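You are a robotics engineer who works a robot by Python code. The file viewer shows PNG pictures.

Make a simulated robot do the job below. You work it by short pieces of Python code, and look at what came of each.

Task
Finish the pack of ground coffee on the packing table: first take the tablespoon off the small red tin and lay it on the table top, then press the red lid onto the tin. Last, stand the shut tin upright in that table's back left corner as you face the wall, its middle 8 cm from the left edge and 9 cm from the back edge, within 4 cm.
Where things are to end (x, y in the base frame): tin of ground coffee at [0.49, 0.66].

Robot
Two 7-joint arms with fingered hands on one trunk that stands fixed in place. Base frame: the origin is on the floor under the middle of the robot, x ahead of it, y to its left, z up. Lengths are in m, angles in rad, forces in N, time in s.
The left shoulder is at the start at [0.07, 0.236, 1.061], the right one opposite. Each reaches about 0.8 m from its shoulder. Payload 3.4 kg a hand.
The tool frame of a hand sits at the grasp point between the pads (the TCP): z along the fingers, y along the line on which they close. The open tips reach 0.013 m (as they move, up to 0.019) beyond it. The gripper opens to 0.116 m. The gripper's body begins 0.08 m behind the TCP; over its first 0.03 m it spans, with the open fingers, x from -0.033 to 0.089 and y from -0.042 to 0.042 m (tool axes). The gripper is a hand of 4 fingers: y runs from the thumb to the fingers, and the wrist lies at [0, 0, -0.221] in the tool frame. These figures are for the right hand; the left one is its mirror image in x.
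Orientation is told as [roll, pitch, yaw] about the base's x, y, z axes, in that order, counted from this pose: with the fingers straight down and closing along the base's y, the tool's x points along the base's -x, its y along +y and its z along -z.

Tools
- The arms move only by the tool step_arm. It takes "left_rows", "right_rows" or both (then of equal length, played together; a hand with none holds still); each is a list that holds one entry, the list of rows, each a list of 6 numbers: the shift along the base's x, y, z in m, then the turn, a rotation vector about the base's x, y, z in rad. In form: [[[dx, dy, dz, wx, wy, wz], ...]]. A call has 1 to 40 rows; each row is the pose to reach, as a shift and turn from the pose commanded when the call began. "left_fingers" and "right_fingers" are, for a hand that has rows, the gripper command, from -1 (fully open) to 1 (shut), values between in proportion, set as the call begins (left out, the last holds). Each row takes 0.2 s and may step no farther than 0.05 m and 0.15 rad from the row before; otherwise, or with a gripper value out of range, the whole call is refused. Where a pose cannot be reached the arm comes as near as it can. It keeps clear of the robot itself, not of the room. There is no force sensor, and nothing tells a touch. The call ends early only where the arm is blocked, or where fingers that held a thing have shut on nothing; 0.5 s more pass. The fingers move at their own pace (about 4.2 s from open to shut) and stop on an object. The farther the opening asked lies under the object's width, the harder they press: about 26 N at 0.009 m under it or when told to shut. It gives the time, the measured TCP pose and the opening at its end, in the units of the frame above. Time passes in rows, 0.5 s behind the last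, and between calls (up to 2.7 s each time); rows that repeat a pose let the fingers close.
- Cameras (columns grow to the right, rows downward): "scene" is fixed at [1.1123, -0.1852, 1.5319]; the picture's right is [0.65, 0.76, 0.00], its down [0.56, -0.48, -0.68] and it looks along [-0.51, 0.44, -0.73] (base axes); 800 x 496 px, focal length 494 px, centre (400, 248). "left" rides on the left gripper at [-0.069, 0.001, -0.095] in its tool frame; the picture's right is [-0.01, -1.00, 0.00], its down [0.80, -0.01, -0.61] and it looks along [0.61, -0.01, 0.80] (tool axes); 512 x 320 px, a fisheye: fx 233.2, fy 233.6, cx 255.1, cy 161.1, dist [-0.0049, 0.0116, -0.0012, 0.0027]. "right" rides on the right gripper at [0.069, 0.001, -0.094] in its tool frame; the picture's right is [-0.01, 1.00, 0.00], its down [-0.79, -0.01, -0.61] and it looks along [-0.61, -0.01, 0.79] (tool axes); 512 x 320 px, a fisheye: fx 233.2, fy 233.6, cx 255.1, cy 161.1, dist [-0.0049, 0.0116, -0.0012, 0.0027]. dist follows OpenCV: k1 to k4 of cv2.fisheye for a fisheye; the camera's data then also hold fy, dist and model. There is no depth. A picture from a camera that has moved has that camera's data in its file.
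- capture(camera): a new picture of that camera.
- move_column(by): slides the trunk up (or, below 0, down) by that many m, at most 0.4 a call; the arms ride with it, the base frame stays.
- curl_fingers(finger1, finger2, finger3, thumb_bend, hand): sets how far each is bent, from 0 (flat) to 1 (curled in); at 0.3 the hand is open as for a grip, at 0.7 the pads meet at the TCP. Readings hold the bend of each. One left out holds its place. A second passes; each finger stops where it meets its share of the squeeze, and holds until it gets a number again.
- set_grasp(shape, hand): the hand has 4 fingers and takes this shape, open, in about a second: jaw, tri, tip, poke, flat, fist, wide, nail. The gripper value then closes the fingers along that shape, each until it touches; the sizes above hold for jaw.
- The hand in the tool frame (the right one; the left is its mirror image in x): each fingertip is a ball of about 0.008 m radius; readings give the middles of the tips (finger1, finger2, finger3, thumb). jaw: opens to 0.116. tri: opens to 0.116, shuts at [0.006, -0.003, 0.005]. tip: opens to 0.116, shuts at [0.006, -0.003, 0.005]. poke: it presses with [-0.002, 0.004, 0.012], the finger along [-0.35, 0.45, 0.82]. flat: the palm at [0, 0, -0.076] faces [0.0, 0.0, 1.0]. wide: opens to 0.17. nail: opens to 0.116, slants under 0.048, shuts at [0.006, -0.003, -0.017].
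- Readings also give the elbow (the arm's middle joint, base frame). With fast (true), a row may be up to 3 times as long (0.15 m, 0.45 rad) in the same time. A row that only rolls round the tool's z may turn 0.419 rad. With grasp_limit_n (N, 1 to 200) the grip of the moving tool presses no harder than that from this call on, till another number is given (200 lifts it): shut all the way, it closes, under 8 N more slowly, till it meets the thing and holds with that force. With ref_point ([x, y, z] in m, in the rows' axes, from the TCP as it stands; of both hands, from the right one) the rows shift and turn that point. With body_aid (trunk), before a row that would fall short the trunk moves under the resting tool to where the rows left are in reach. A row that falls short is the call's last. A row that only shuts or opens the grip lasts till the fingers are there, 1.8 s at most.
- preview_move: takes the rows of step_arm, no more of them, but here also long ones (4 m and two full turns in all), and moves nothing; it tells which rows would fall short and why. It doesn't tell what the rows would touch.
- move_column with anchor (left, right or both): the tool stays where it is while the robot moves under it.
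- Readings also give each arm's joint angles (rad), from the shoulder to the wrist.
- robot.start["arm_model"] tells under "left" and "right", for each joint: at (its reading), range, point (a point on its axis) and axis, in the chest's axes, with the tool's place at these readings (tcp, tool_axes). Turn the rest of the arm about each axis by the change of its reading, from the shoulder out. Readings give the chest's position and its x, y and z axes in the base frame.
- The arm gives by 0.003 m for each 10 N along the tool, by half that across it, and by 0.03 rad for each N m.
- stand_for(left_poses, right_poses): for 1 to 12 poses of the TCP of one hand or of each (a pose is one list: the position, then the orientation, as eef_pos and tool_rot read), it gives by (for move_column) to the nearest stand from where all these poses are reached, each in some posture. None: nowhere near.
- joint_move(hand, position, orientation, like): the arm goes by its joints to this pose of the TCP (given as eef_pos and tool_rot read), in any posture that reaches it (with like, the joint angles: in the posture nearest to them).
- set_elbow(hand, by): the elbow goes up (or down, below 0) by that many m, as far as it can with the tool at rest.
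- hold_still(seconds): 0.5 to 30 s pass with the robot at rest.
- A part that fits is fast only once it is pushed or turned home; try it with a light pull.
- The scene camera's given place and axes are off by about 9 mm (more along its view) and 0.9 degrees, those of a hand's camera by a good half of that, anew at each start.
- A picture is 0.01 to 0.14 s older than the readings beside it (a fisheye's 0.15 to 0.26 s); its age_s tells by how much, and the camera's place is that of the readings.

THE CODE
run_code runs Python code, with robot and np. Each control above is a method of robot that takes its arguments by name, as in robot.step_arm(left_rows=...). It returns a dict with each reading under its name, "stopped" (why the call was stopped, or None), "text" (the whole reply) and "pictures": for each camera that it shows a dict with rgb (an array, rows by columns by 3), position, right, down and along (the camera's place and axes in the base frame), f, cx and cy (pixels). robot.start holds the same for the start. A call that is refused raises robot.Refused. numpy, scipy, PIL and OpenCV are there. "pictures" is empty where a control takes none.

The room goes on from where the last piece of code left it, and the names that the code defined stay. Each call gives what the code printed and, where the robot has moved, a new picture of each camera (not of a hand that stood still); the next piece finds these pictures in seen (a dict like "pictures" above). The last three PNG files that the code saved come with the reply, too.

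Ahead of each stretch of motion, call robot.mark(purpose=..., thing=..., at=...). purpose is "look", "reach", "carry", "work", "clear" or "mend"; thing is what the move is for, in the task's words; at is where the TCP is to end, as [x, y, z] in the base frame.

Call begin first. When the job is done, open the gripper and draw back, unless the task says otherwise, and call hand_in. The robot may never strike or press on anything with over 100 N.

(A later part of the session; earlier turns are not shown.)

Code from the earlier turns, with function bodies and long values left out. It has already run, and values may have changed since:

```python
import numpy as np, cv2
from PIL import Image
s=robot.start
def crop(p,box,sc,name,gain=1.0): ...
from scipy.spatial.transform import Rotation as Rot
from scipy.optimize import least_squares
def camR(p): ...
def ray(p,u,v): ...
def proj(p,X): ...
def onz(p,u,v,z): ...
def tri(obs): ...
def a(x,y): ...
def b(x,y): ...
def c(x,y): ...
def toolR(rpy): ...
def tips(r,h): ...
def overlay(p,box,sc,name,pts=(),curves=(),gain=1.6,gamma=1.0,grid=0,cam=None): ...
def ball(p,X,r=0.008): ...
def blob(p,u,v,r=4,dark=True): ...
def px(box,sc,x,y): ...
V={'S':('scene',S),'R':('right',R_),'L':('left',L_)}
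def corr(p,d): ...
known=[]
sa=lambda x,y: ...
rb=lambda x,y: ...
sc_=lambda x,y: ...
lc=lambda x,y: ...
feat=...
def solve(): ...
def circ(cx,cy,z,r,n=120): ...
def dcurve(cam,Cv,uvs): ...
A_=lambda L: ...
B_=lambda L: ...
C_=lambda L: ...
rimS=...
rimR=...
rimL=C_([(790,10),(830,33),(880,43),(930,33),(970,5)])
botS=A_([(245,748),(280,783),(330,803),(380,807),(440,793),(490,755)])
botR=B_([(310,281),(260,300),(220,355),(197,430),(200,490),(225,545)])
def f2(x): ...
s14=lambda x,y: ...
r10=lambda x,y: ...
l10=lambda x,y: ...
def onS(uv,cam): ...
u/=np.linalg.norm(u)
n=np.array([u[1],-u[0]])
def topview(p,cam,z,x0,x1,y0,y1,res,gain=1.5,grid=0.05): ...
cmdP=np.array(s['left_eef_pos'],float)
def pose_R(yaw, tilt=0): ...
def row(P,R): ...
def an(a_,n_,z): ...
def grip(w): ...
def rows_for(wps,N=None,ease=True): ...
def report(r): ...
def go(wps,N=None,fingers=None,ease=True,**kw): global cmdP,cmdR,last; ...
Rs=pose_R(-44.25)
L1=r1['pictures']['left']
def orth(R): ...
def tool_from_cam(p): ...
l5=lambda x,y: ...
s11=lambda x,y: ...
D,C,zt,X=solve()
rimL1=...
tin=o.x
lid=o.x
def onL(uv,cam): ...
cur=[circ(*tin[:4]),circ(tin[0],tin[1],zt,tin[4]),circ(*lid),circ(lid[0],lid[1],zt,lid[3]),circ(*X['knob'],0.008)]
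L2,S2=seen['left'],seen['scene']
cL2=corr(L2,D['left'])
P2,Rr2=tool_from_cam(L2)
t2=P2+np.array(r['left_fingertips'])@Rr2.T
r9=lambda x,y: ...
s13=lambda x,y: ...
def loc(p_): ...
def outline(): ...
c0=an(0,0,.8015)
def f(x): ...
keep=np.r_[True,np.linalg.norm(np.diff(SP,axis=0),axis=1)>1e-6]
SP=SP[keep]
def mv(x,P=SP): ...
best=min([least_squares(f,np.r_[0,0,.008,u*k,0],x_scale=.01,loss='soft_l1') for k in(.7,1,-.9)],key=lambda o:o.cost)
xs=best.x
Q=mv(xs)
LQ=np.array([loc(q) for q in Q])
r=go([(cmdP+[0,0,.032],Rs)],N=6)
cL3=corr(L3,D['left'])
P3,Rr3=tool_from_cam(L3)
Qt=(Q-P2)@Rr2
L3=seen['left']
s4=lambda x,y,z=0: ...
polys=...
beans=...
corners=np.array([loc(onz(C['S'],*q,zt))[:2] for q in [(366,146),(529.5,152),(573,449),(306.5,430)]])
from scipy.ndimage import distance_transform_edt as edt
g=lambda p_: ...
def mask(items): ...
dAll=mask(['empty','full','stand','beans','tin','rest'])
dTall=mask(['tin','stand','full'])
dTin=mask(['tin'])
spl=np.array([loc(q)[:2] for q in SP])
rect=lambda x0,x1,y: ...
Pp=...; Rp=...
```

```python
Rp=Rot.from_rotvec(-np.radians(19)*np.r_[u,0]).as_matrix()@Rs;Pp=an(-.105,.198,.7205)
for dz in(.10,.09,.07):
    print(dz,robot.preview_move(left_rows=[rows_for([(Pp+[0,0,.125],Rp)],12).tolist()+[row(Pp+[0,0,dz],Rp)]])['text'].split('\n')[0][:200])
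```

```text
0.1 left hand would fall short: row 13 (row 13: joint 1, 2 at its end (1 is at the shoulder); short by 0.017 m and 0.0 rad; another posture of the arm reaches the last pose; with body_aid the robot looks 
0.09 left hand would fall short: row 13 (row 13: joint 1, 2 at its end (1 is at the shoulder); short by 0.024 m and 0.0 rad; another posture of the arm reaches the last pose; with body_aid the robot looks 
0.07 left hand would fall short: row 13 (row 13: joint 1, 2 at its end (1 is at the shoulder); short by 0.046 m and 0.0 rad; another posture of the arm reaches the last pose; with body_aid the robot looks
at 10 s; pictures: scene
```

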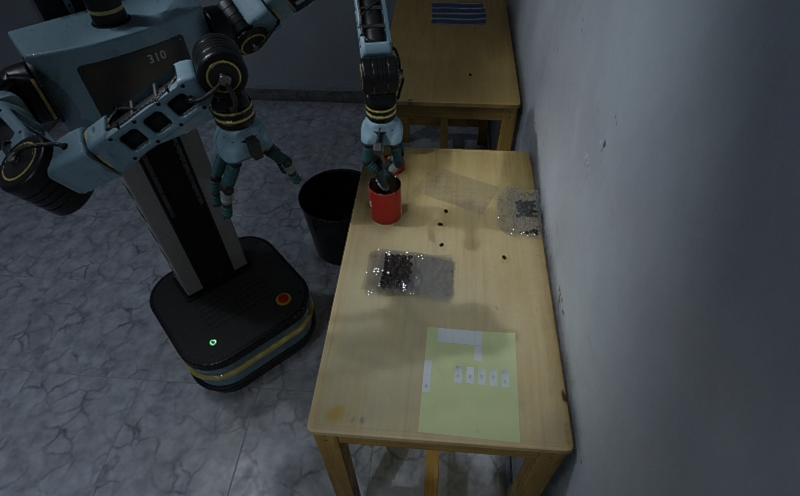

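```python
up=np.array([0,0,.15])
ch=[(Pp+[0,0,.02],Rp),(Pp,Rp),(Pp+[0,0,-.008],Rp),(Pp+[0,0,.06],Rp),([.297,.4545,.80],pose_R(-10)),([.297,.4545,.712],pose_R(-10)),([.297,.4545,.83],pose_R(-10)),(an(0,0,.83),pose_R(0)),(an(0,0,.78),pose_R(0)),(an(0,0,.76),pose_R(10,20)),(an(0,0,.80),pose_R(10,20)),([.49,.657,.80],pose_R(40,20)),([.49,.657,.755],pose_R(40,20))]
print(robot.preview_move(left_rows=[[row(np.array(p_)+up,R) for p_,R in ch]])['text'])
```

```text
left hand would fall short: row 7, 8 (row 7: joint 1, 6 at its end (1 is at the shoulder); short by 0.025 m and 0.0 rad; another posture of the arm reaches the last pose; with body_aid the robot looks for a place from which the rows are in reach)
left fingertips at the last pose, as now bent (base frame): [[0.502, 0.67, 0.909], [0.474, 0.649, 0.895], [0.48, 0.641, 0.895], [0.505, 0.667, 0.909]]
at 10 s; pictures: scene
```

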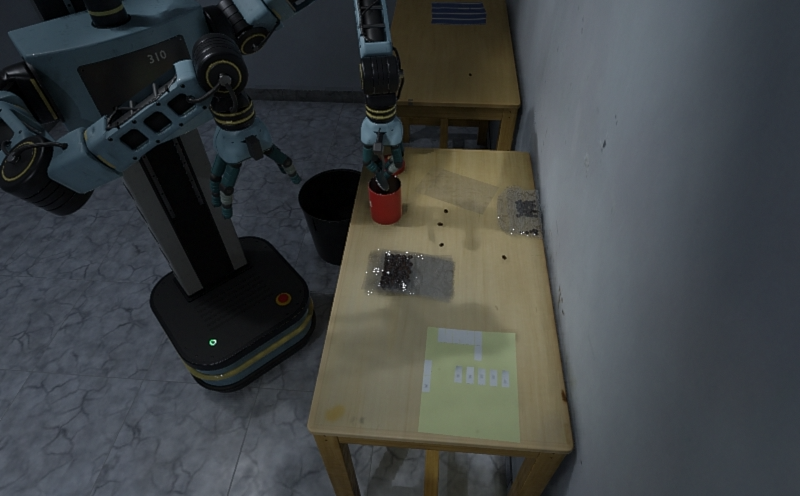

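```python
am=s['arm_model']['left']
def fk(q):
    R=np.eye(3);t=np.zeros(3)
    for i in range(7):
        ax=np.array(am['axis'][i]);ax/=np.linalg.norm(ax);p_=np.array(am['point'][i]);Ri=Rot.from_rotvec(ax*(q[i]-am['at'][i])).as_matrix()
        if i==3: el=R@p_+t
        t=R@(p_-Ri@p_)+t;R=R@Ri
    return R@np.array(am['tcp'])+t,R@np.array(am['tool_axes']).T,el
rng=np.array(am['range'])
def ik(P,R,q0,chest):
    def f(q):
        p_,R_,_=fk(q);return np.r_[(p_+chest-P)*100,Rot.from_matrix(R_@R.T).as_rotvec()*30,(q-q0)*.2]
    o=least_squares(f,np.clip(q0,rng[:,0]+1e-3,rng[:,1]-1e-3),bounds=(rng[:,0],rng[:,1]));return o.x,np.linalg.norm(o.fun[:6])/100
q=np.array(r['left_joint angles']);chest=np.array(r['chest position'])
for p_,R in ch:
    q,e=ik(np.array(p_)+up,R,q,chest);print(np.array(p_).round(3),q.round(2),round(e,4),(fk(q)[2]+chest).round(3))
for upz in(.15,.135):
  for yw in(-10,-44):
    ch2=[(Pp+[0,0,.02],Rp),(Pp,Rp),(Pp+[0,0,.06],Rp),([.297,.4545,.78],pose_R(yw)),([.297,.4545,.712],pose_R(yw)),([.33,.425,.82],pose_R(yw)),(an(0,0,.83),pose_R(yw)),(an(0,0,.78),pose_R(yw))]
    Qr=rows_for([(np.array(p_)+[0,0,upz],R) for p_,R in ch2],38,ease=False)
    print(upz,yw,len(Qr),robot.preview_move(left_rows=[Qr.tolist()])['text'].split('\n')[0])
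```

```text
[0.643 0.4   0.74 ] [-1.09  2.57  0.67  1.    1.97 -1.15  1.04] 0.0001 [0.293 0.369 1.154]
[0.643 0.4   0.72 ] [-1.12  2.56  0.66  1.    1.97 -1.11  1.05] 0.0 [0.296 0.37  1.147]
[0.643 0.4   0.712] [-1.13  2.56  0.66  1.01  1.96 -1.09  1.06] 0.0 [0.297 0.37  1.143]
[0.643 0.4   0.78 ] [-1.04  2.57  0.72  0.95  1.96 -1.24  1.  ] 0.0 [0.289 0.368 1.164]
[0.297 0.454 0.8  ] [ 0.35  2.57 -0.6   2.12  2.4  -1.15  1.26] 0.0001 [0.017 0.398 1.277]
[0.297 0.454 0.712] [ 0.2   2.46 -0.69  2.19  2.24 -0.88  1.35] 0.0 [0.053 0.422 1.263]
[0.297 0.454 0.83 ] [ 0.4   2.57 -0.55  2.07  2.42 -1.26  1.26] 0.0 [0.007 0.397 1.275]
[0.429 0.332 0.83 ] [-0.18  2.57  0.09  1.84  2.52 -1.22  1.8 ] 0.0 [0.14  0.382 1.284]
[0.429 0.332 0.78 ] [-0.26  2.55  0.05  1.91  2.47 -1.08  1.83] 0.0 [0.156 0.386 1.276]
[0.429 0.332 0.76 ] [-0.05  2.57 -0.11  2.25  2.1  -0.62  2.31] 0.0 [0.111 0.387 1.288]
[0.429 0.332 0.8  ] [ 0.05  2.54 -0.08  2.21  2.19 -0.77  2.23] 0.0 [0.088 0.392 1.287]
[0.49  0.657 0.8  ] [-0.47  2.21 -0.08  1.06  2.29 -1.05  1.84] 0.0001 [0.17  0.457 1.192]
[0.49  0.657 0.755] [-0.53  2.17 -0.09  1.11  2.27 -0.95  1.87] 0.0 [0.173 0.462 1.179]
Traceback (most recent call last):
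  File "code20", line 22, in <module>
    print(upz,yw,len(Qr),robot.preview_move(left_rows=[Qr.tolist()])['text'].split('\n')[0])
                         ~~~~~~~~~~~~~~~~~~^^^^^^^^^^^^^^^^^^^^^^^^^
Refused: the rows must be a list of 1 to 40 entries
at 10 s; pictures: none, as the robot has not moved
```

```python
def prev(wps):
    Qr=rows_for(wps,38,ease=False)
    if len(Qr)>40: Qr=Qr[np.round(np.linspace(0,len(Qr)-1,40)).astype(int)]
    return robot.preview_move(left_rows=[Qr.tolist()])['text'].split('\n')[0]
for upz in(.15,.135):
  for yw in(-10,-44):
    ch2=[(Pp+[0,0,.02],Rp),(Pp,Rp),(Pp+[0,0,.06],Rp),([.297,.4545,.78],pose_R(yw)),([.297,.4545,.712],pose_R(yw)),([.33,.425,.82],pose_R(yw)),(an(0,0,.83),pose_R(yw)),(an(0,0,.78),pose_R(yw))]
    print(upz,yw,prev([(np.array(p_)+[0,0,upz],R) for p_,R in ch2]))
```

```text
0.15 -10 every row is in reach
0.15 -44 every row is in reach
0.135 -10 every row is in reach
0.135 -44 every row is in reach
at 10 s; pictures: scene
```

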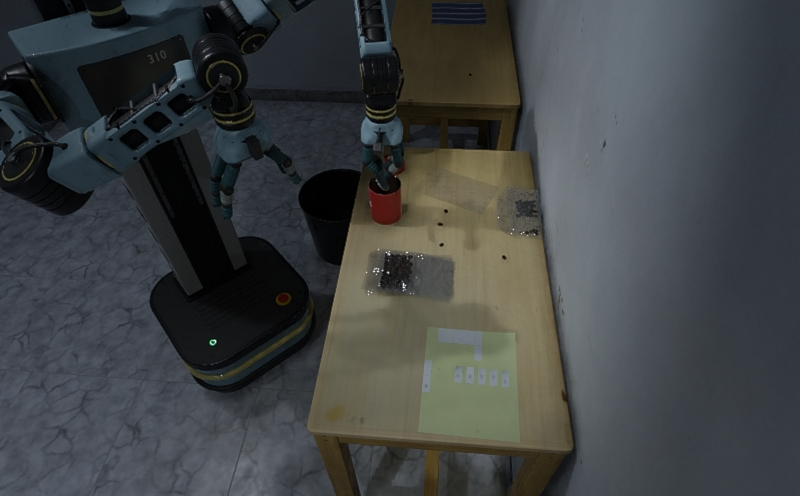

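```python
r=go([(Pp+[0,0,.16],Rp)],N=13)
if not r['stopped'] and abs(r['left_eef_pos'][2]-cmdP[2])<.008:
    r=robot.move_column(by=-0.14);cmdP=cmdP+[0,0,-.14];report(r);print(r['right_eef_pos'])
```

```text
13 rows
stopped None t 12.9
cmd [0.6428 0.4005 0.8805] meas [0.644, 0.4007, 0.8808] err [0.0012 0.0002 0.0003] rot [0.33, 0.002, -0.771] roterr [0.0002 0.0025 0.0013]
w 0.0 [0.72, 0.71, 0.71, 0.7] [[-0.0193, 0.0035, 0.0035], [0.019, 0.0055, 0.004], [0.0183, -0.0049, 0.0042], [-0.0199, -0.001, 0.003]]
q [-1.093, 2.557, 0.682, 1.016, 1.944, -1.141, 1.061] elbow [0.2927, 0.3726, 1.1504] chest [0.0038, 0.0013, 1.0613]
stopped None t 15.2
cmd [0.6428 0.4005 0.7405] meas [0.6426, 0.4004, 0.7421] err [-0.0002 -0.0001  0.0016] rot [0.333, 0.002, -0.771] roterr [0.0024 0.0004 0.0013]
w 0.0 [0.72, 0.71, 0.71, 0.7] [[-0.0193, 0.0035, 0.0035], [0.019, 0.0055, 0.004], [0.0183, -0.0049, 0.0042], [-0.0199, -0.001, 0.003]]
q [-1.091, 2.555, 0.681, 1.016, 1.944, -1.141, 1.061] elbow [0.288, 0.3714, 1.0131] chest [0.0025, 0.0013, 0.9215]
[0.4573, 0.0355, 0.8298]
at 15 s; pictures: scene, right, left
```

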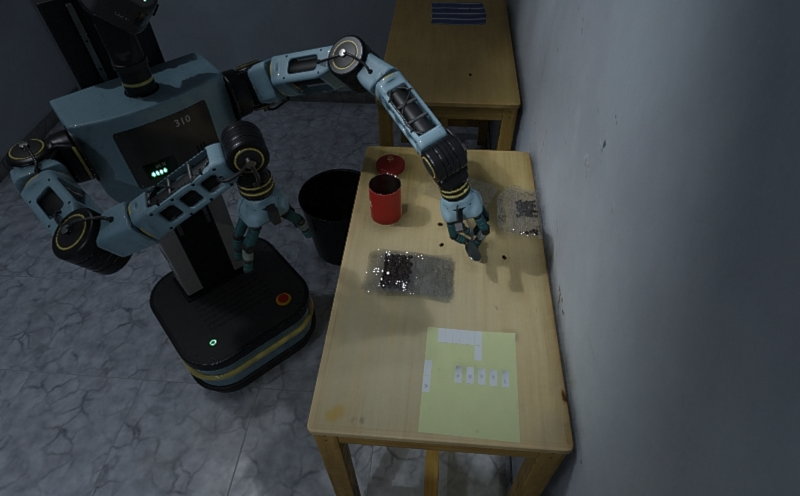

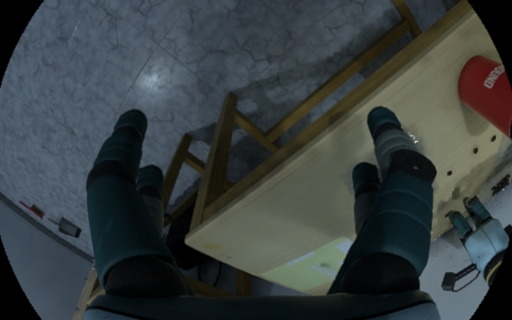

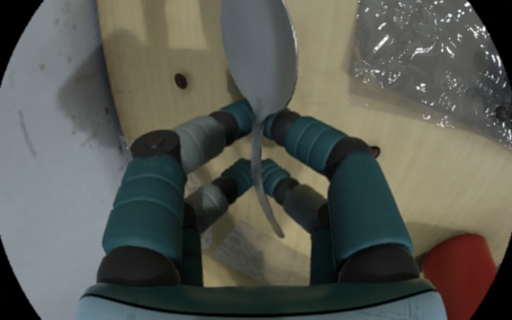

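```python
L4,R4,S4=seen['left'],seen['right'],seen['scene']
V['L4']=('left',L4);V['R4']=('right',R4);V['L2']=('left',L2)
cR4=corr(R4,D['right']);cL4=corr(L4,D['left'])
for k in('b1','b2','b3'):
    q=proj(cR4,X[k])[0];m=blob(R4,*q,4);print(k,q,m);feat[k][1].append(('R4',m,.4))
for k in('b1','b2'):
    q=proj(cL2,X[k])[0];m=blob(L2,*q,9);print(k,q,m);feat[k][1].append(('L2',m,.6))
feat['led'][1].append(('L2',blob(L2,424,26,6,False),.4));feat['knob'][1].append(('L2',l5(438,1180),.8))
feat['b4']=(0.003,[('S',(503.7,256.94),.3),('L4',blob(L4,181,80,11),.8)])
D,C,zt,X=solve()
P4,Rr4=tool_from_cam(L4);Q4=Qt@Rr4.T+P4;print(P4,Q4[:,2].min(),Q4[:25,2].min(),(P4+np.array(r['left_fingertips'])@Rr4.T)[:,2]-.008)
_=overlay(L4,(100,0,420,280),4,'a.png',curves=[Q4,Q4*[1,1,0]+[0,0,zt]],cam=C['L4'],gamma=.7,gain=1.3)
```

```text
b1 [493.0336 137.933 ] (np.float64(493.11), np.float64(138.11))
b2 [475.2159 149.7204] (np.float64(475.21), np.float64(150.21))
b3 [448.7358 173.0538] (np.float64(449.15), np.float64(172.72))
b1 [116.8843 109.7693] (np.float64(117.06), np.float64(108.86))
b2 [116.5453  65.0089] (np.float64(116.58), np.float64(64.29))
S tip [ 0.5 -0.4]; S tip [-0.2 -0.1]; S tip [-0.1  0.8]; S tip [ 0.  -0.5]; S tip [-0.5  0.3]; S tip [-0.5  0.1]; S tip [0.3 0.3]; S tip [ 0.6 -0.1]; R tip [ 0.2 -0.9]; R tip [-1.4 -0. ]; R tip [-0.6  0.9]; R tip [ 0.1 -0.6]; L tip [ 0.7 -0.9]; L tip [0.5 0.9]; L tip [-0.7  0.4]; L tip [-0.2  0.8]; S tip [ 0.2 -0.3]; S tip [ 0.4 -0.2]; L1 tip [-0.4 -0.3]; L1 tip [-0.3  2.5]; L1 tip [-1.   1.3]; L1 tip [ 0.2 -1.4]; 
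 b1 [0.5165 0.4448 0.7019] [('S', [-0.1, -0.1]), ('R', [-0.1, 0.1]), ('L1', [-0.0, -0.0]), ('R4', [0.0, -0.0]), ('L2', [-0.1, 0.1])]
 b2 [0.5414 0.4037 0.7026] [('S', [0.2, 0.0]), ('R', [-0.1, -0.1]), ('L1', [0.1, -0.1]), ('R4', [0.1, -0.3]), ('L2', [-0.0, -0.1])]
 b3 [0.5894 0.3615 0.702 ] [('S', [-0.0, -0.0]), ('R', [0.1, -0.1]), ('R4', [-0.2, 0.2])]
 led [ 0.1358 -0.1182  0.24  ] [('S', [0.0, 0.1]), ('L', [0.3, 0.0]), ('L1', [-0.1, -0.0]), ('L2', [-0.1, 0.2])]
 estop [0.1363 0.1259 0.2426] [('S', [0.0, 0.0]), ('L', [0.0, 0.0])]
 b5 [0.1004 0.9555 0.6984] [('S', [-0.1, 0.0]), ('L', [-0.1, 0.0])]
 sh1 [0.7285 0.192  0.6998] [('S', [-0.0, 0.1]), ('R', [0.1, -0.1])]
 sh2 [0.87   0.0406 0.6996] [('S', [-0.0, -0.0]), ('R', [0.0, 0.2])]
 sh3 [0.9933 0.1558 0.6998] [('S', [-0.0, 0.1]), ('R', [0.1, -0.2])]
 st [ 0.793  -0.019   0.6992] [('S', [-0.1, 0.0]), ('R', [0.1, -0.0])]
 st2 [ 0.7534 -0.0457  0.6991] [('S', [-0.1, -0.1]), ('R', [0.1, 0.3])]
 cl1 [-0.1496  1.3002  0.682 ] [('S', [0.1, -0.3]), ('L', [0.3, -0.2])]
 cl2 [-0.4409  1.2867  0.6821] [('S', [-0.0, -0.2]), ('L', [0.1, -0.2])]
 tape [0.0847 0.7098 0.6968] [('S', [-0.0, -0.0]), ('L', [-0.0, -0.0])]
 knob [0.2963 0.4546 0.7283] [('S', [0.0, 0.2]), ('L', [-0.1, -0.1]), ('L1', [0.0, -0.2]), ('L2', [0.6, 0.5])]
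 spend [0.3666 0.3937 0.7802] [('S', [-0.3, 0.0]), ('R', [0.8, 0.9]), ('L', [-0.8, -0.0]), ('L1', [0.7, -0.5])]
 sptip [0.493  0.2699 0.8066] [('S', [0.5, -1.1]), ('R', [-0.9, -0.1])]
 b4 [0.7065 0.4382 0.7022] [('S', [-0.1, 0.1]), ('L4', [-0.1, 0.2])]
 {'scene': array([-0.0036,  0.0064,  0.0122, -0.0106, -0.0134,  0.0045]), 'right': array([-0.0025, -0.0003,  0.    ,  0.001 ,  0.0064,  0.0102]), 'left': array([-0.0016,  0.0034,  0.0017,  0.0074,  0.0008, -0.0002])} zt 0.6991957179676804 0.0012984535549691745 cost 20.312990227523738
{'knob': array([0.0011, 0.001 , 0.0014]), 'spend': array([0.001 , 0.001 , 0.0013]), 'sptip': array([0.0015, 0.0023, 0.0027])}
[0.6441 0.4013 0.7416] 0.7235265719313 0.7419283902319405 [0.7314 0.7316 0.728  0.7304]
at 15 s; pictures: a.png
```

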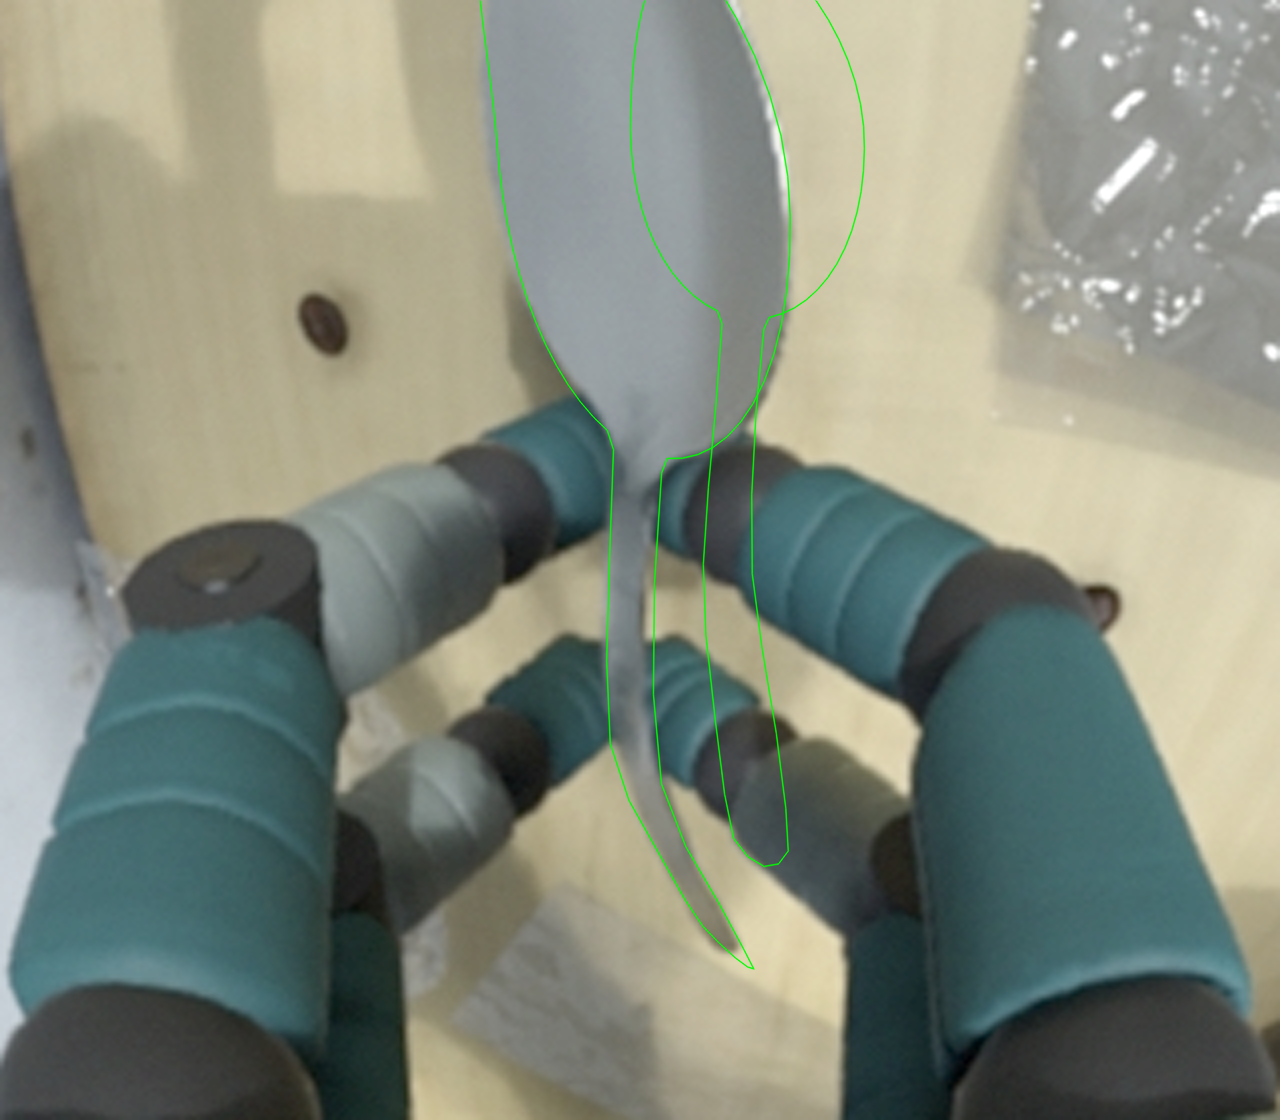

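```python
r=go([([cmdP[0],cmdP[1],.7185],Rp)],N=4)
robot.mark(purpose='clear',thing='tablespoon',at=(cmdP-Rp[:,2]*.05).tolist())
r=go([(cmdP,Rp)],N=2,fingers=grip(0.028))
```

```text
4 rows
stopped None t 16.5
cmd [0.6428 0.4005 0.7185] meas [0.6435, 0.4002, 0.7197] err [ 0.0007 -0.0003  0.0012] rot [0.33, 0.002, -0.772] roterr [0.0002 0.0025 0.0003]
w 0.0 [0.72, 0.71, 0.71, 0.7] [[-0.0193, 0.0035, 0.0035], [0.0185, 0.0056, 0.0044], [0.0183, -0.0049, 0.0042], [-0.0199, -0.001, 0.003]]
q [-1.131, 2.557, 0.674, 1.019, 1.934, -1.1, 1.079] elbow [0.2956, 0.375, 1.004] chest [0.0026, 0.0013, 0.9215]
2 rows
stopped None t 17.9
cmd [0.6428 0.4005 0.7185] meas [0.6421, 0.4003, 0.7204] err [-0.0007 -0.0002  0.0019] rot [0.33, 0.0, -0.772] roterr [-0.0012  0.0011  0.0003]
w 0.0281 [0.61, 0.61, 0.6, 0.6] [[-0.0186, 0.023, 0.0052], [0.0189, 0.0224, 0.0057], [0.0193, -0.0219, 0.0044], [-0.0186, -0.0217, 0.0037]]
q [-1.129, 2.555, 0.675, 1.021, 1.936, -1.1, 1.077] elbow [0.2964, 0.3718, 1.0033] chest [0.0021, 0.0011, 0.9216]
at 18 s; pictures: scene, left
```

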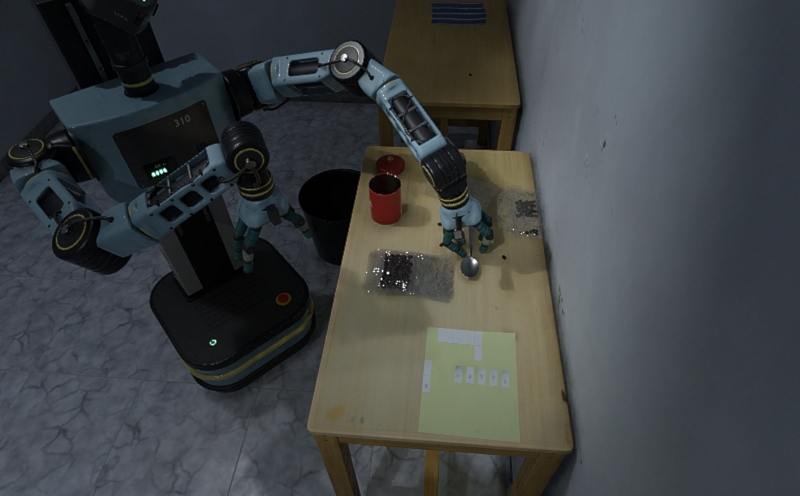

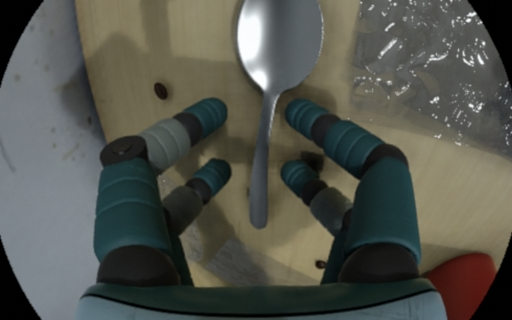

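```python
Rl=pose_R(10)
wps=[(cmdP+[-.012,-.008,.05],Rp),([.46,.46,.825],pose_R(-15,5)),([.315,.458,.785],pose_R(7)),([.2966,.4543,.752],Rl)]
pv=prev(wps+[([.2966,.4543,.71],Rl),([.31,.44,.80],Rl),([.429,.332,.825],Rl),([.429,.332,.775],Rl)]);print(pv)
if pv.startswith('every'):
    robot.mark(purpose='reach',thing='red lid',at=[.2966,.4543,.715])
    r=go(wps,N=16,fingers=grip(0.092))
```

```text
every row is in reach
18 rows
stopped None t 22.5
cmd [0.2966 0.4543 0.752 ] meas [0.2962, 0.4524, 0.7524] err [-0.0004 -0.0019  0.0004] rot [0.002, -0.002, 0.173] roterr [ 0.0023 -0.0016 -0.0015]
w 0.0917 [0.39, 0.38, 0.38, 0.39] [[-0.019, 0.0542, 0.0054], [0.0183, 0.0539, 0.0054], [0.0191, -0.0539, 0.0053], [-0.0196, -0.0539, 0.0048]]
q [-0.812, 1.166, 1.169, 2.197, 1.517, -1.979, 2.011] elbow [0.0187, 0.4982, 0.8525] chest [0.0011, 0.0018, 0.9218]
at 23 s; pictures: scene, left
```

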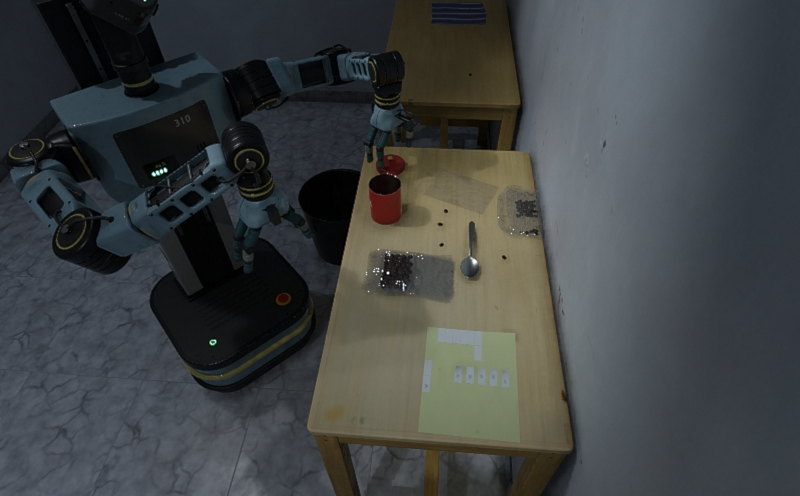

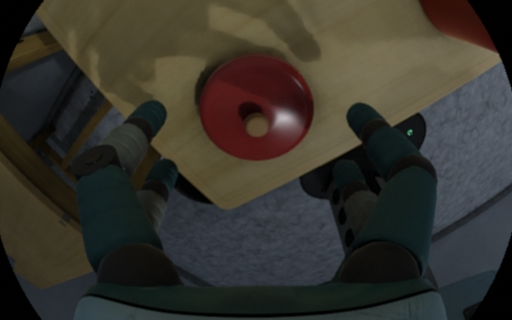

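```python
L5,S5=seen['left'],seen['scene'];cL5=corr(L5,D['left']);P5,Rr5=tool_from_cam(L5);print(P5)
cur=[circ(*tin[:4]),circ(tin[0],tin[1],zt,tin[4]),circ(*lid),circ(lid[0],lid[1],zt,lid[3]),circ(*X['knob'],0.008)]
_=overlay(L5,(185,40,330,170),8,'a.png',cam=cL5,gamma=.7,gain=2)
_=overlay(S5,(360,140,420,230),14,'b.png',cam=C['S'],gamma=.7,gain=2)
_=overlay(L5,(185,40,330,170),6,'c.png',curves=cur[2:],cam=cL5,gamma=.7,gain=2)
print(prev([([.2966,.4543,.71],Rl),([.31,.44,.80],Rl),([.429,.332,.825],Rl),([.429,.332,.775],Rl)]))
```

```text
[0.2947 0.4537 0.7536]
every row is in reach
at 23 s; pictures: scene, a.png, b.png, c.png
```

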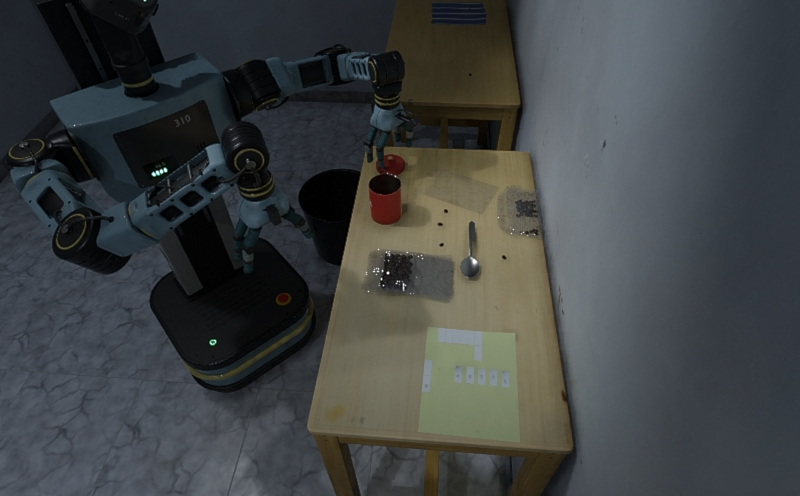

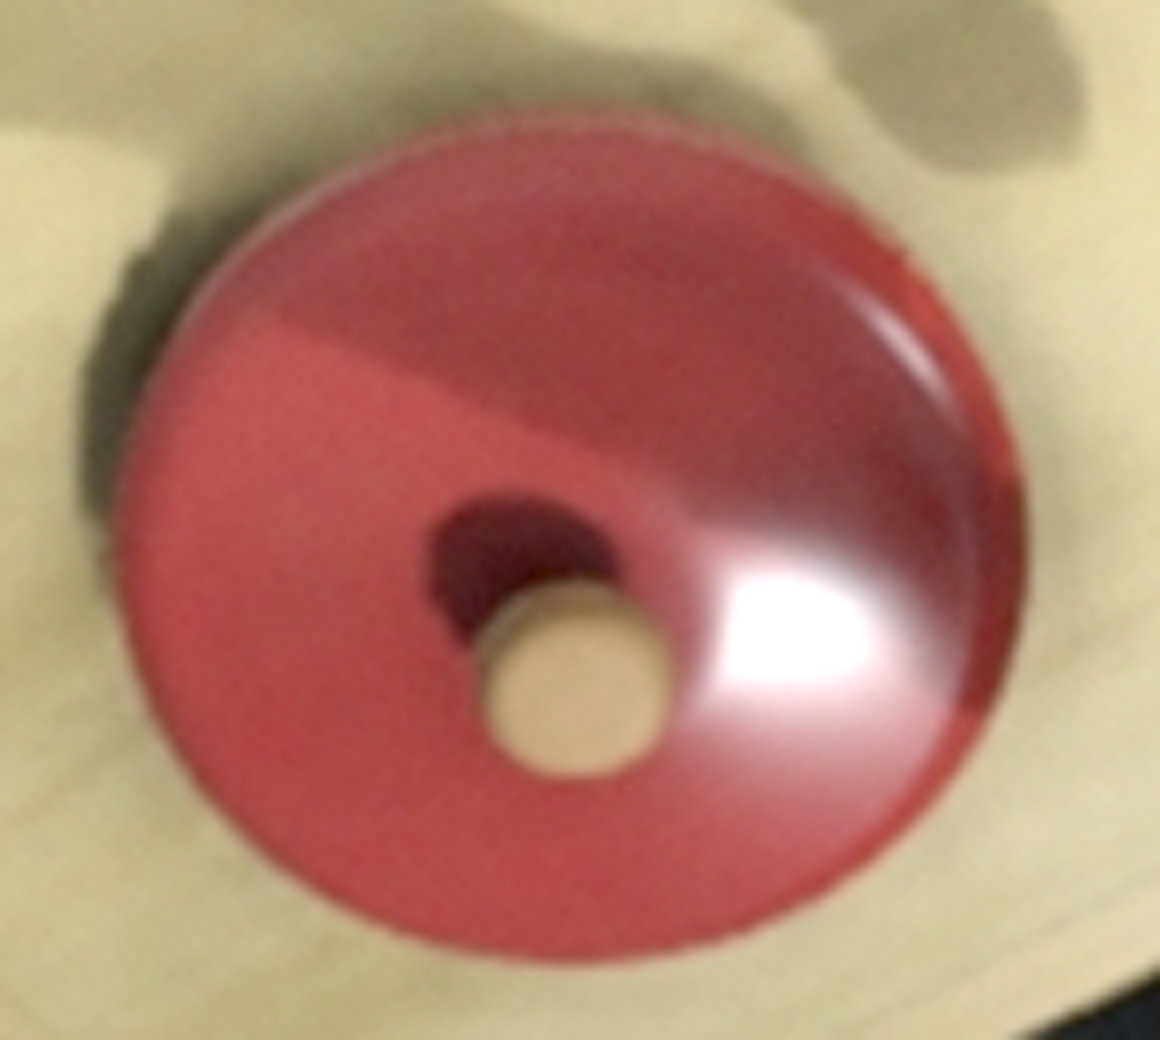

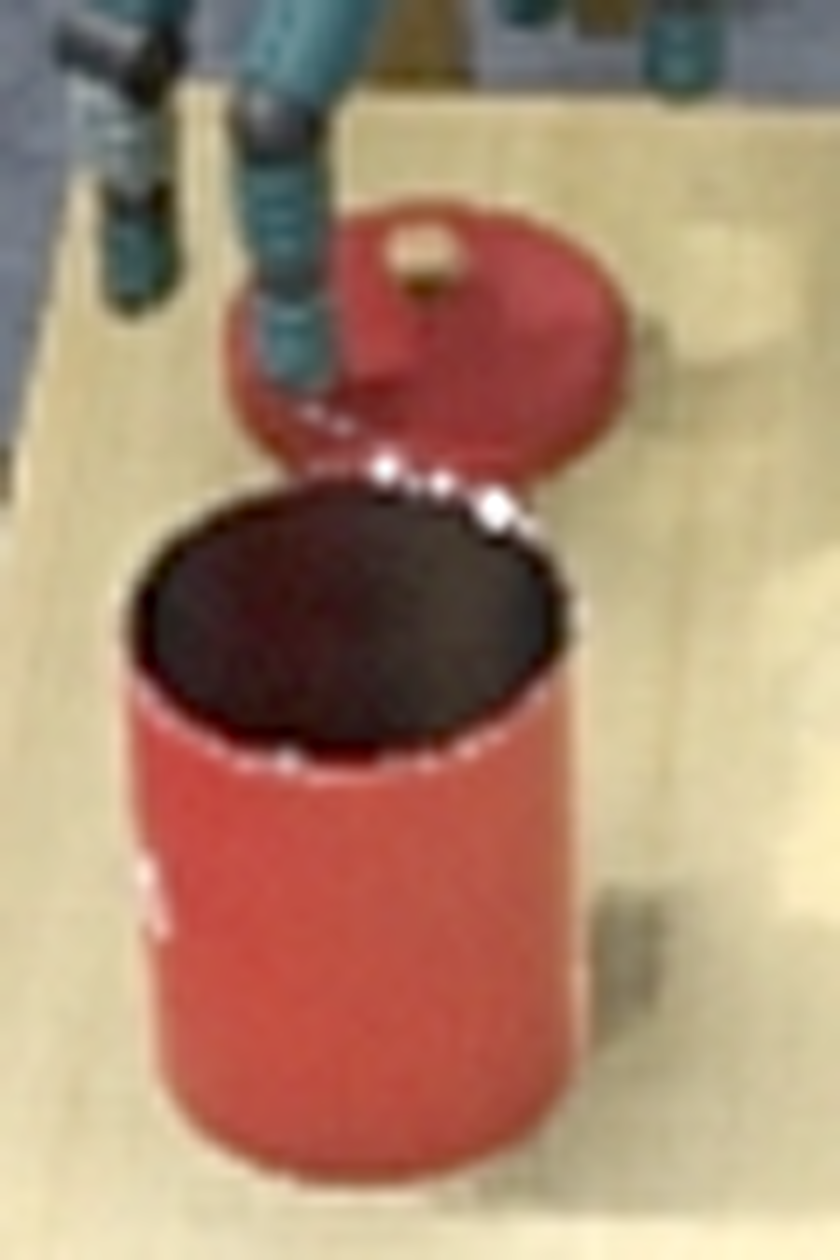

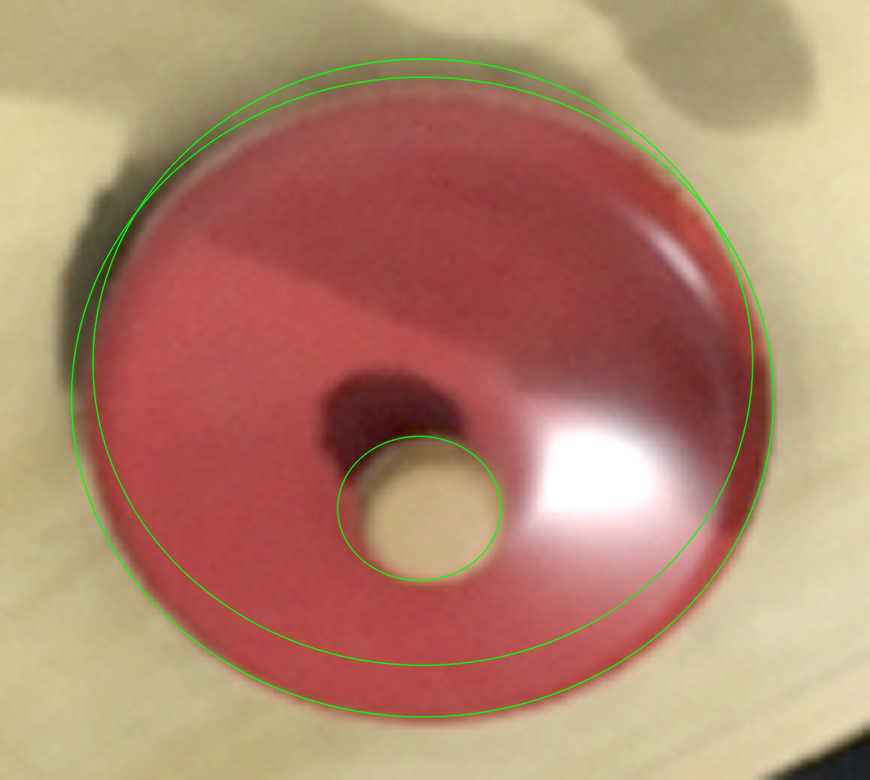

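```python
l8=lambda x,y:px((185,40),8,x,y)
V['L5']=('left',L5);feat['knob'][1].append(('L5',l8(578,695),.8));feat['led'][1].append(('L5',blob(L5,409.5,132,5,False),.4))
t5=P5+np.array(r['left_fingertips'])@Rr5.T;sb=lambda x,y:px((360,140),14,x,y)
for i,q in [(0,(683,58)),(2,(138,272)),(3,(297,352))]: known.append(('S',t5[i],sb(*q),.7))
import io,contextlib
with contextlib.redirect_stdout(io.StringIO()) as o_: D,C,zt,X=solve()
print('\n'.join(l for l in o_.getvalue().split('\n') if 'knob' in l or 'zt' in l or 'led' in l))
edge5=[l8(*q) for q in [(115,545),(135,680),(215,812),(350,915),(570,966),(780,922),(930,800),(1010,660),(1030,540),(1000,390),(905,250),(760,150),(570,110),(380,150),(230,255),(145,395)]]
for z in(.700,.704,.708,.712):
    o=least_squares(lambda x:dcurve(C['L5'],circ(x[0],x[1],z,x[2]),edge5),[.296,.454,.038],x_scale=.01);print(z,o.x,o.fun.round(1))
lx,ly=X['knob'][:2]
ims=[]
for nm,p_,box in[('L2',L2,(220,190,295,250)),('L1',L1,(220,172,295,232))]:
    ims.append(np.vstack([overlay(p_,box,11,None,cam=C[nm],gamma=1,gain=2),overlay(p_,box,11,None,curves=[circ(lx,ly,zt,.0382),circ(lx,ly,zt+.009,.0382),circ(lx,ly,zt+.012,.033)],cam=C[nm],gamma=1,gain=2)]))
Image.fromarray(np.hstack(ims)).save('a.png')
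```

```text
led [ 0.136  -0.1189  0.2424] [('S', [0.0, 0.0]), ('L', [0.2, 0.0]), ('L1', [-0.0, -0.1]), ('L2', [0.0, 0.2]), ('L5', [-0.1, -0.0])]
 knob [0.2963 0.4537 0.7293] [('S', [-0.0, 0.1]), ('L', [0.1, -0.1]), ('L1', [0.2, -0.1]), ('L2', [0.8, 0.7]), ('L5', [-0.3, -0.3])]
 {'scene': array([-0.002 ,  0.0069,  0.0128, -0.0099, -0.0152,  0.0049]), 'right': array([-0.0025, -0.0003, -0.0001,  0.0007,  0.0066,  0.0099]), 'left': array([-0.0019,  0.0032,  0.0014,  0.0065,  0.0029, -0.0001])} zt 0.6996255862593663 0.001225532796768375 cost 22.60051711147525
{'knob': array([0.0008, 0.0006, 0.0013]), 'spend': array([0.0009, 0.001 , 0.0013]), 'sptip': array([0.0015, 0.0023, 0.0026])}
0.7 [0.2919 0.4531 0.0414] [-0.9 -0.1  0.2  0.6  0.7  0.8 -0.4 -0.6 -0.5 -0.4 -0.2  0.5  1.   0.6 -0.  -1. ]
0.704 [0.2937 0.4535 0.0403] [-0.9 -0.1  0.2  0.6  0.7  0.8 -0.4 -0.6 -0.5 -0.4 -0.2  0.5  1.   0.6 -0.  -1. ]
0.708 [0.2955 0.4538 0.0392] [-0.9 -0.1  0.2  0.6  0.7  0.8 -0.4 -0.6 -0.5 -0.4 -0.2  0.5  1.   0.6 -0.  -1. ]
0.712 [0.2973 0.4542 0.0381] [-0.9 -0.1  0.2  0.6  0.7  0.8 -0.4 -0.6 -0.5 -0.4 -0.2  0.5  1.   0.6 -0.  -1. ]
at 23 s; pictures: a.png
```

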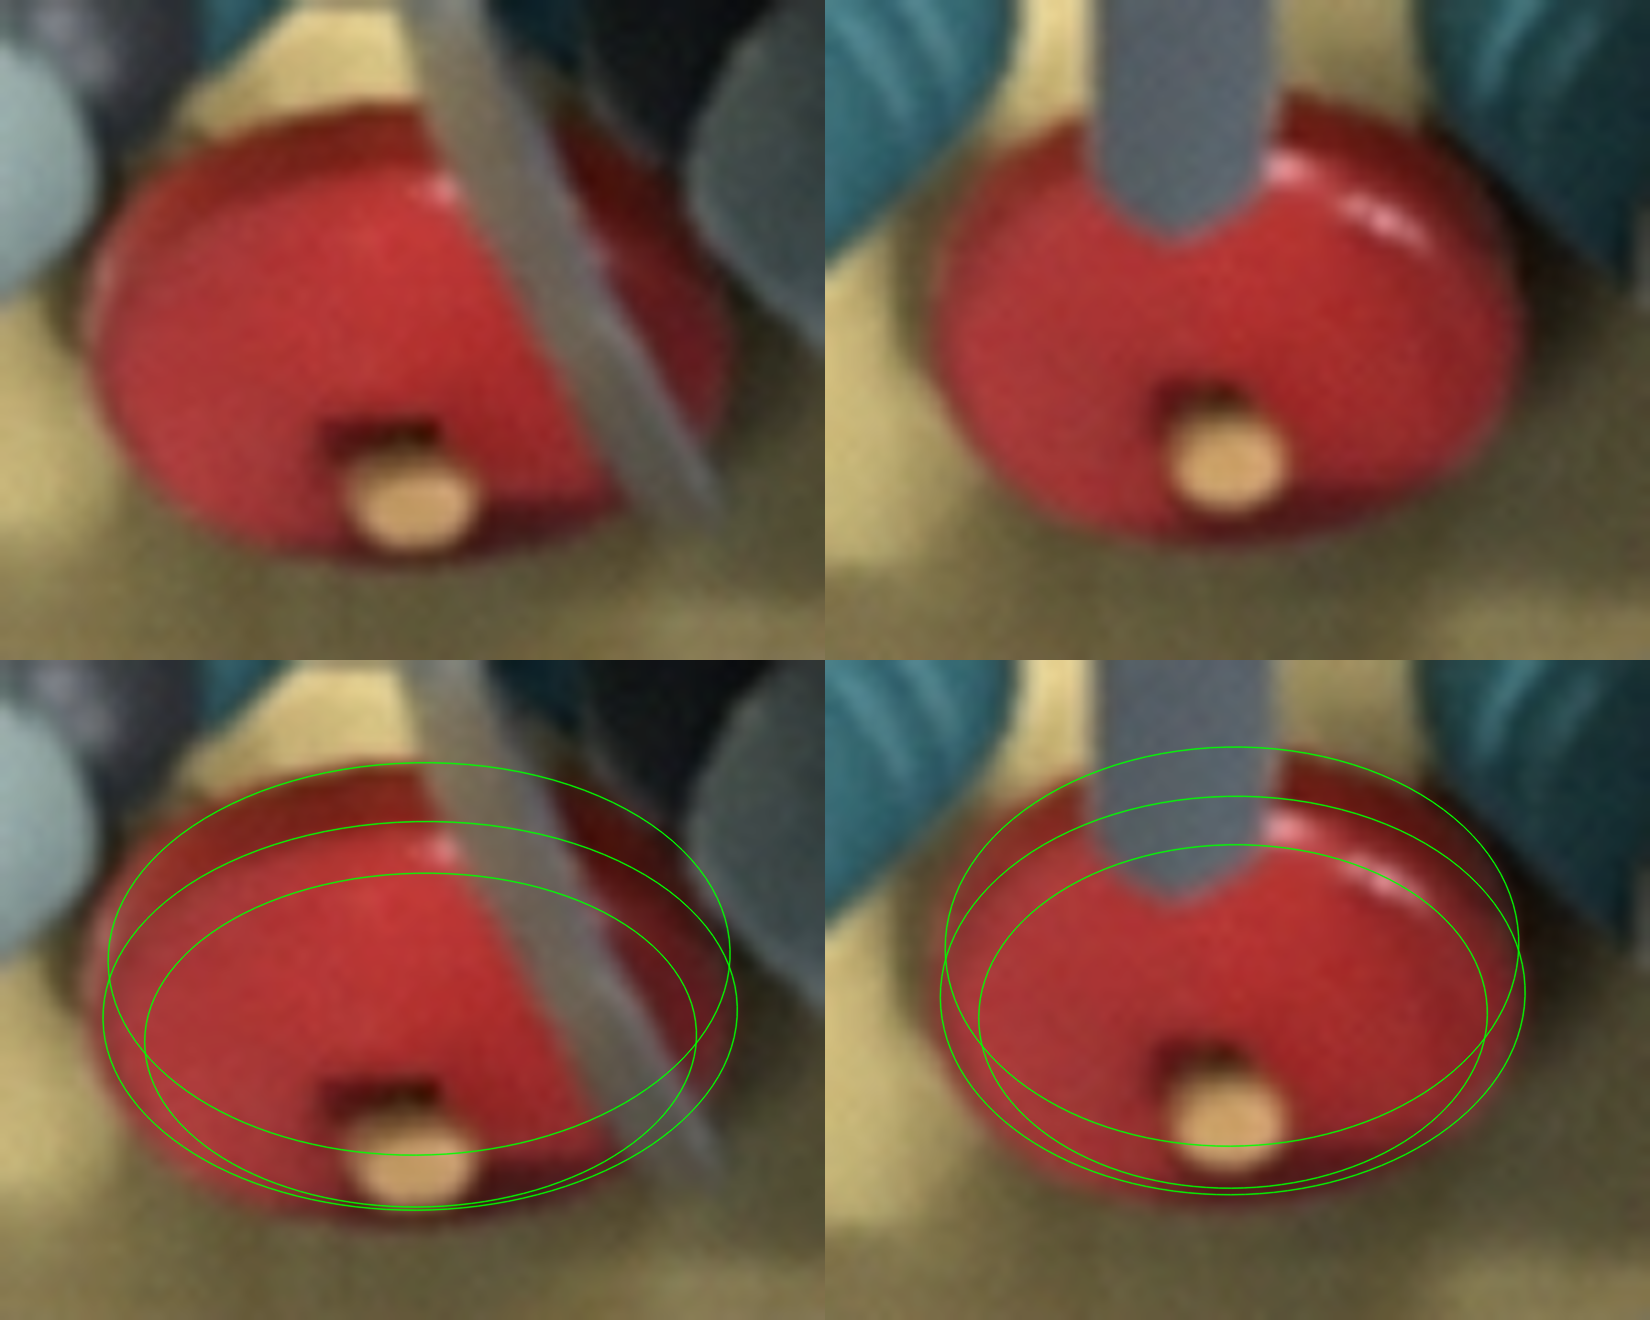

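```python
r=go([([.2974,.4548,.7127],Rl)],N=5)
r=go([(cmdP,Rl)],N=3,fingers=1.0,grasp_limit_n=20)
```

```text
5 rows
stopped None t 24.0
cmd [0.2974 0.4548 0.7127] meas [0.2967, 0.4524, 0.7141] err [-0.0007 -0.0024  0.0014] rot [0.001, 0.001, 0.172] roterr [ 0.0008  0.0012 -0.0025]
w 0.0917 [0.39, 0.38, 0.38, 0.39] [[-0.019, 0.0542, 0.0054], [0.0183, 0.0539, 0.0054], [0.0191, -0.0539, 0.0053], [-0.0196, -0.0539, 0.0048]]
q [-0.848, 1.121, 1.079, 2.206, 1.431, -1.883, 1.983] elbow [0.0086, 0.4935, 0.8484] chest [0.0011, 0.0019, 0.9218]
3 rows
stopped None t 26.1
cmd [0.2974 0.4548 0.7127] meas [0.2968, 0.4524, 0.714] err [-0.0006 -0.0024  0.0013] rot [0.001, 0.0, 0.172] roterr [ 0.001   0.0002 -0.0025]
w 0.0615 [0.48, 0.47, 0.48, 0.48] [[-0.0182, 0.0403, 0.0054], [0.0197, 0.0414, 0.004], [0.0192, -0.0388, 0.0047], [-0.0186, -0.0375, 0.003]]
q [-0.848, 1.121, 1.079, 2.208, 1.431, -1.881, 1.983] elbow [0.0086, 0.4935, 0.8484] chest [0.0011, 0.0018, 0.9218]
at 26 s; pictures: scene, left
```

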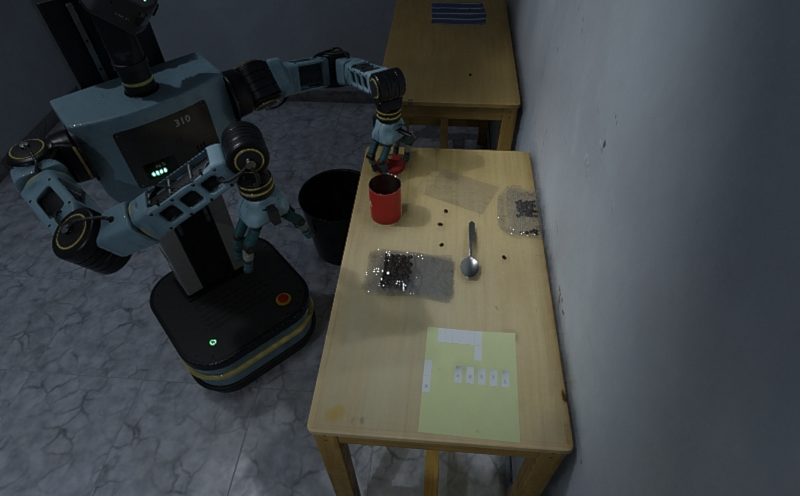

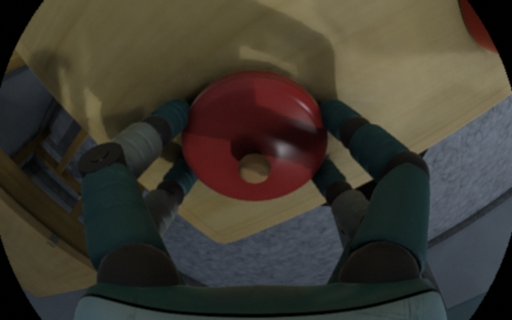

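```python
L6,S6=seen['left'],seen['scene'];cL6=corr(L6,D['left']);P6,Rr6=tool_from_cam(L6);print(P6)
lx,ly=.2963,.4538
cl_=[circ(lx,ly,zt,.0386),circ(lx,ly,zt+.010,.0386),circ(lx,ly,.7293,.0075)]
_=overlay(L6,(160,55,350,215),7,'a.png',curves=cl_,cam=cL6,gamma=.7,gain=2)
_=overlay(S6,(355,125,425,195),14,'b.png',curves=cl_+cur[:1],cam=C['S'],gamma=.7,gain=2)
def ft(x):
    cx,cy,z,r,rb_=x;T=circ(cx,cy,z,r);B=circ(cx,cy,zt+0.001,rb_)
    return np.r_[dcurve(C['S'],T,rimS),dcurve(C['R'],T,rimR),dcurve(C['L'],T,rimL),dcurve(C['S'],B,botS),dcurve(C['R'],B,botR),dcurve(C['L1'],T,rimL1)]
tin=least_squares(ft,tin,x_scale=0.01).x;print(tin)
```

```text
[0.2958 0.4541 0.7124]
[0.4294 0.3316 0.7939 0.0365 0.0359]
at 26 s; pictures: a.png, b.png
```

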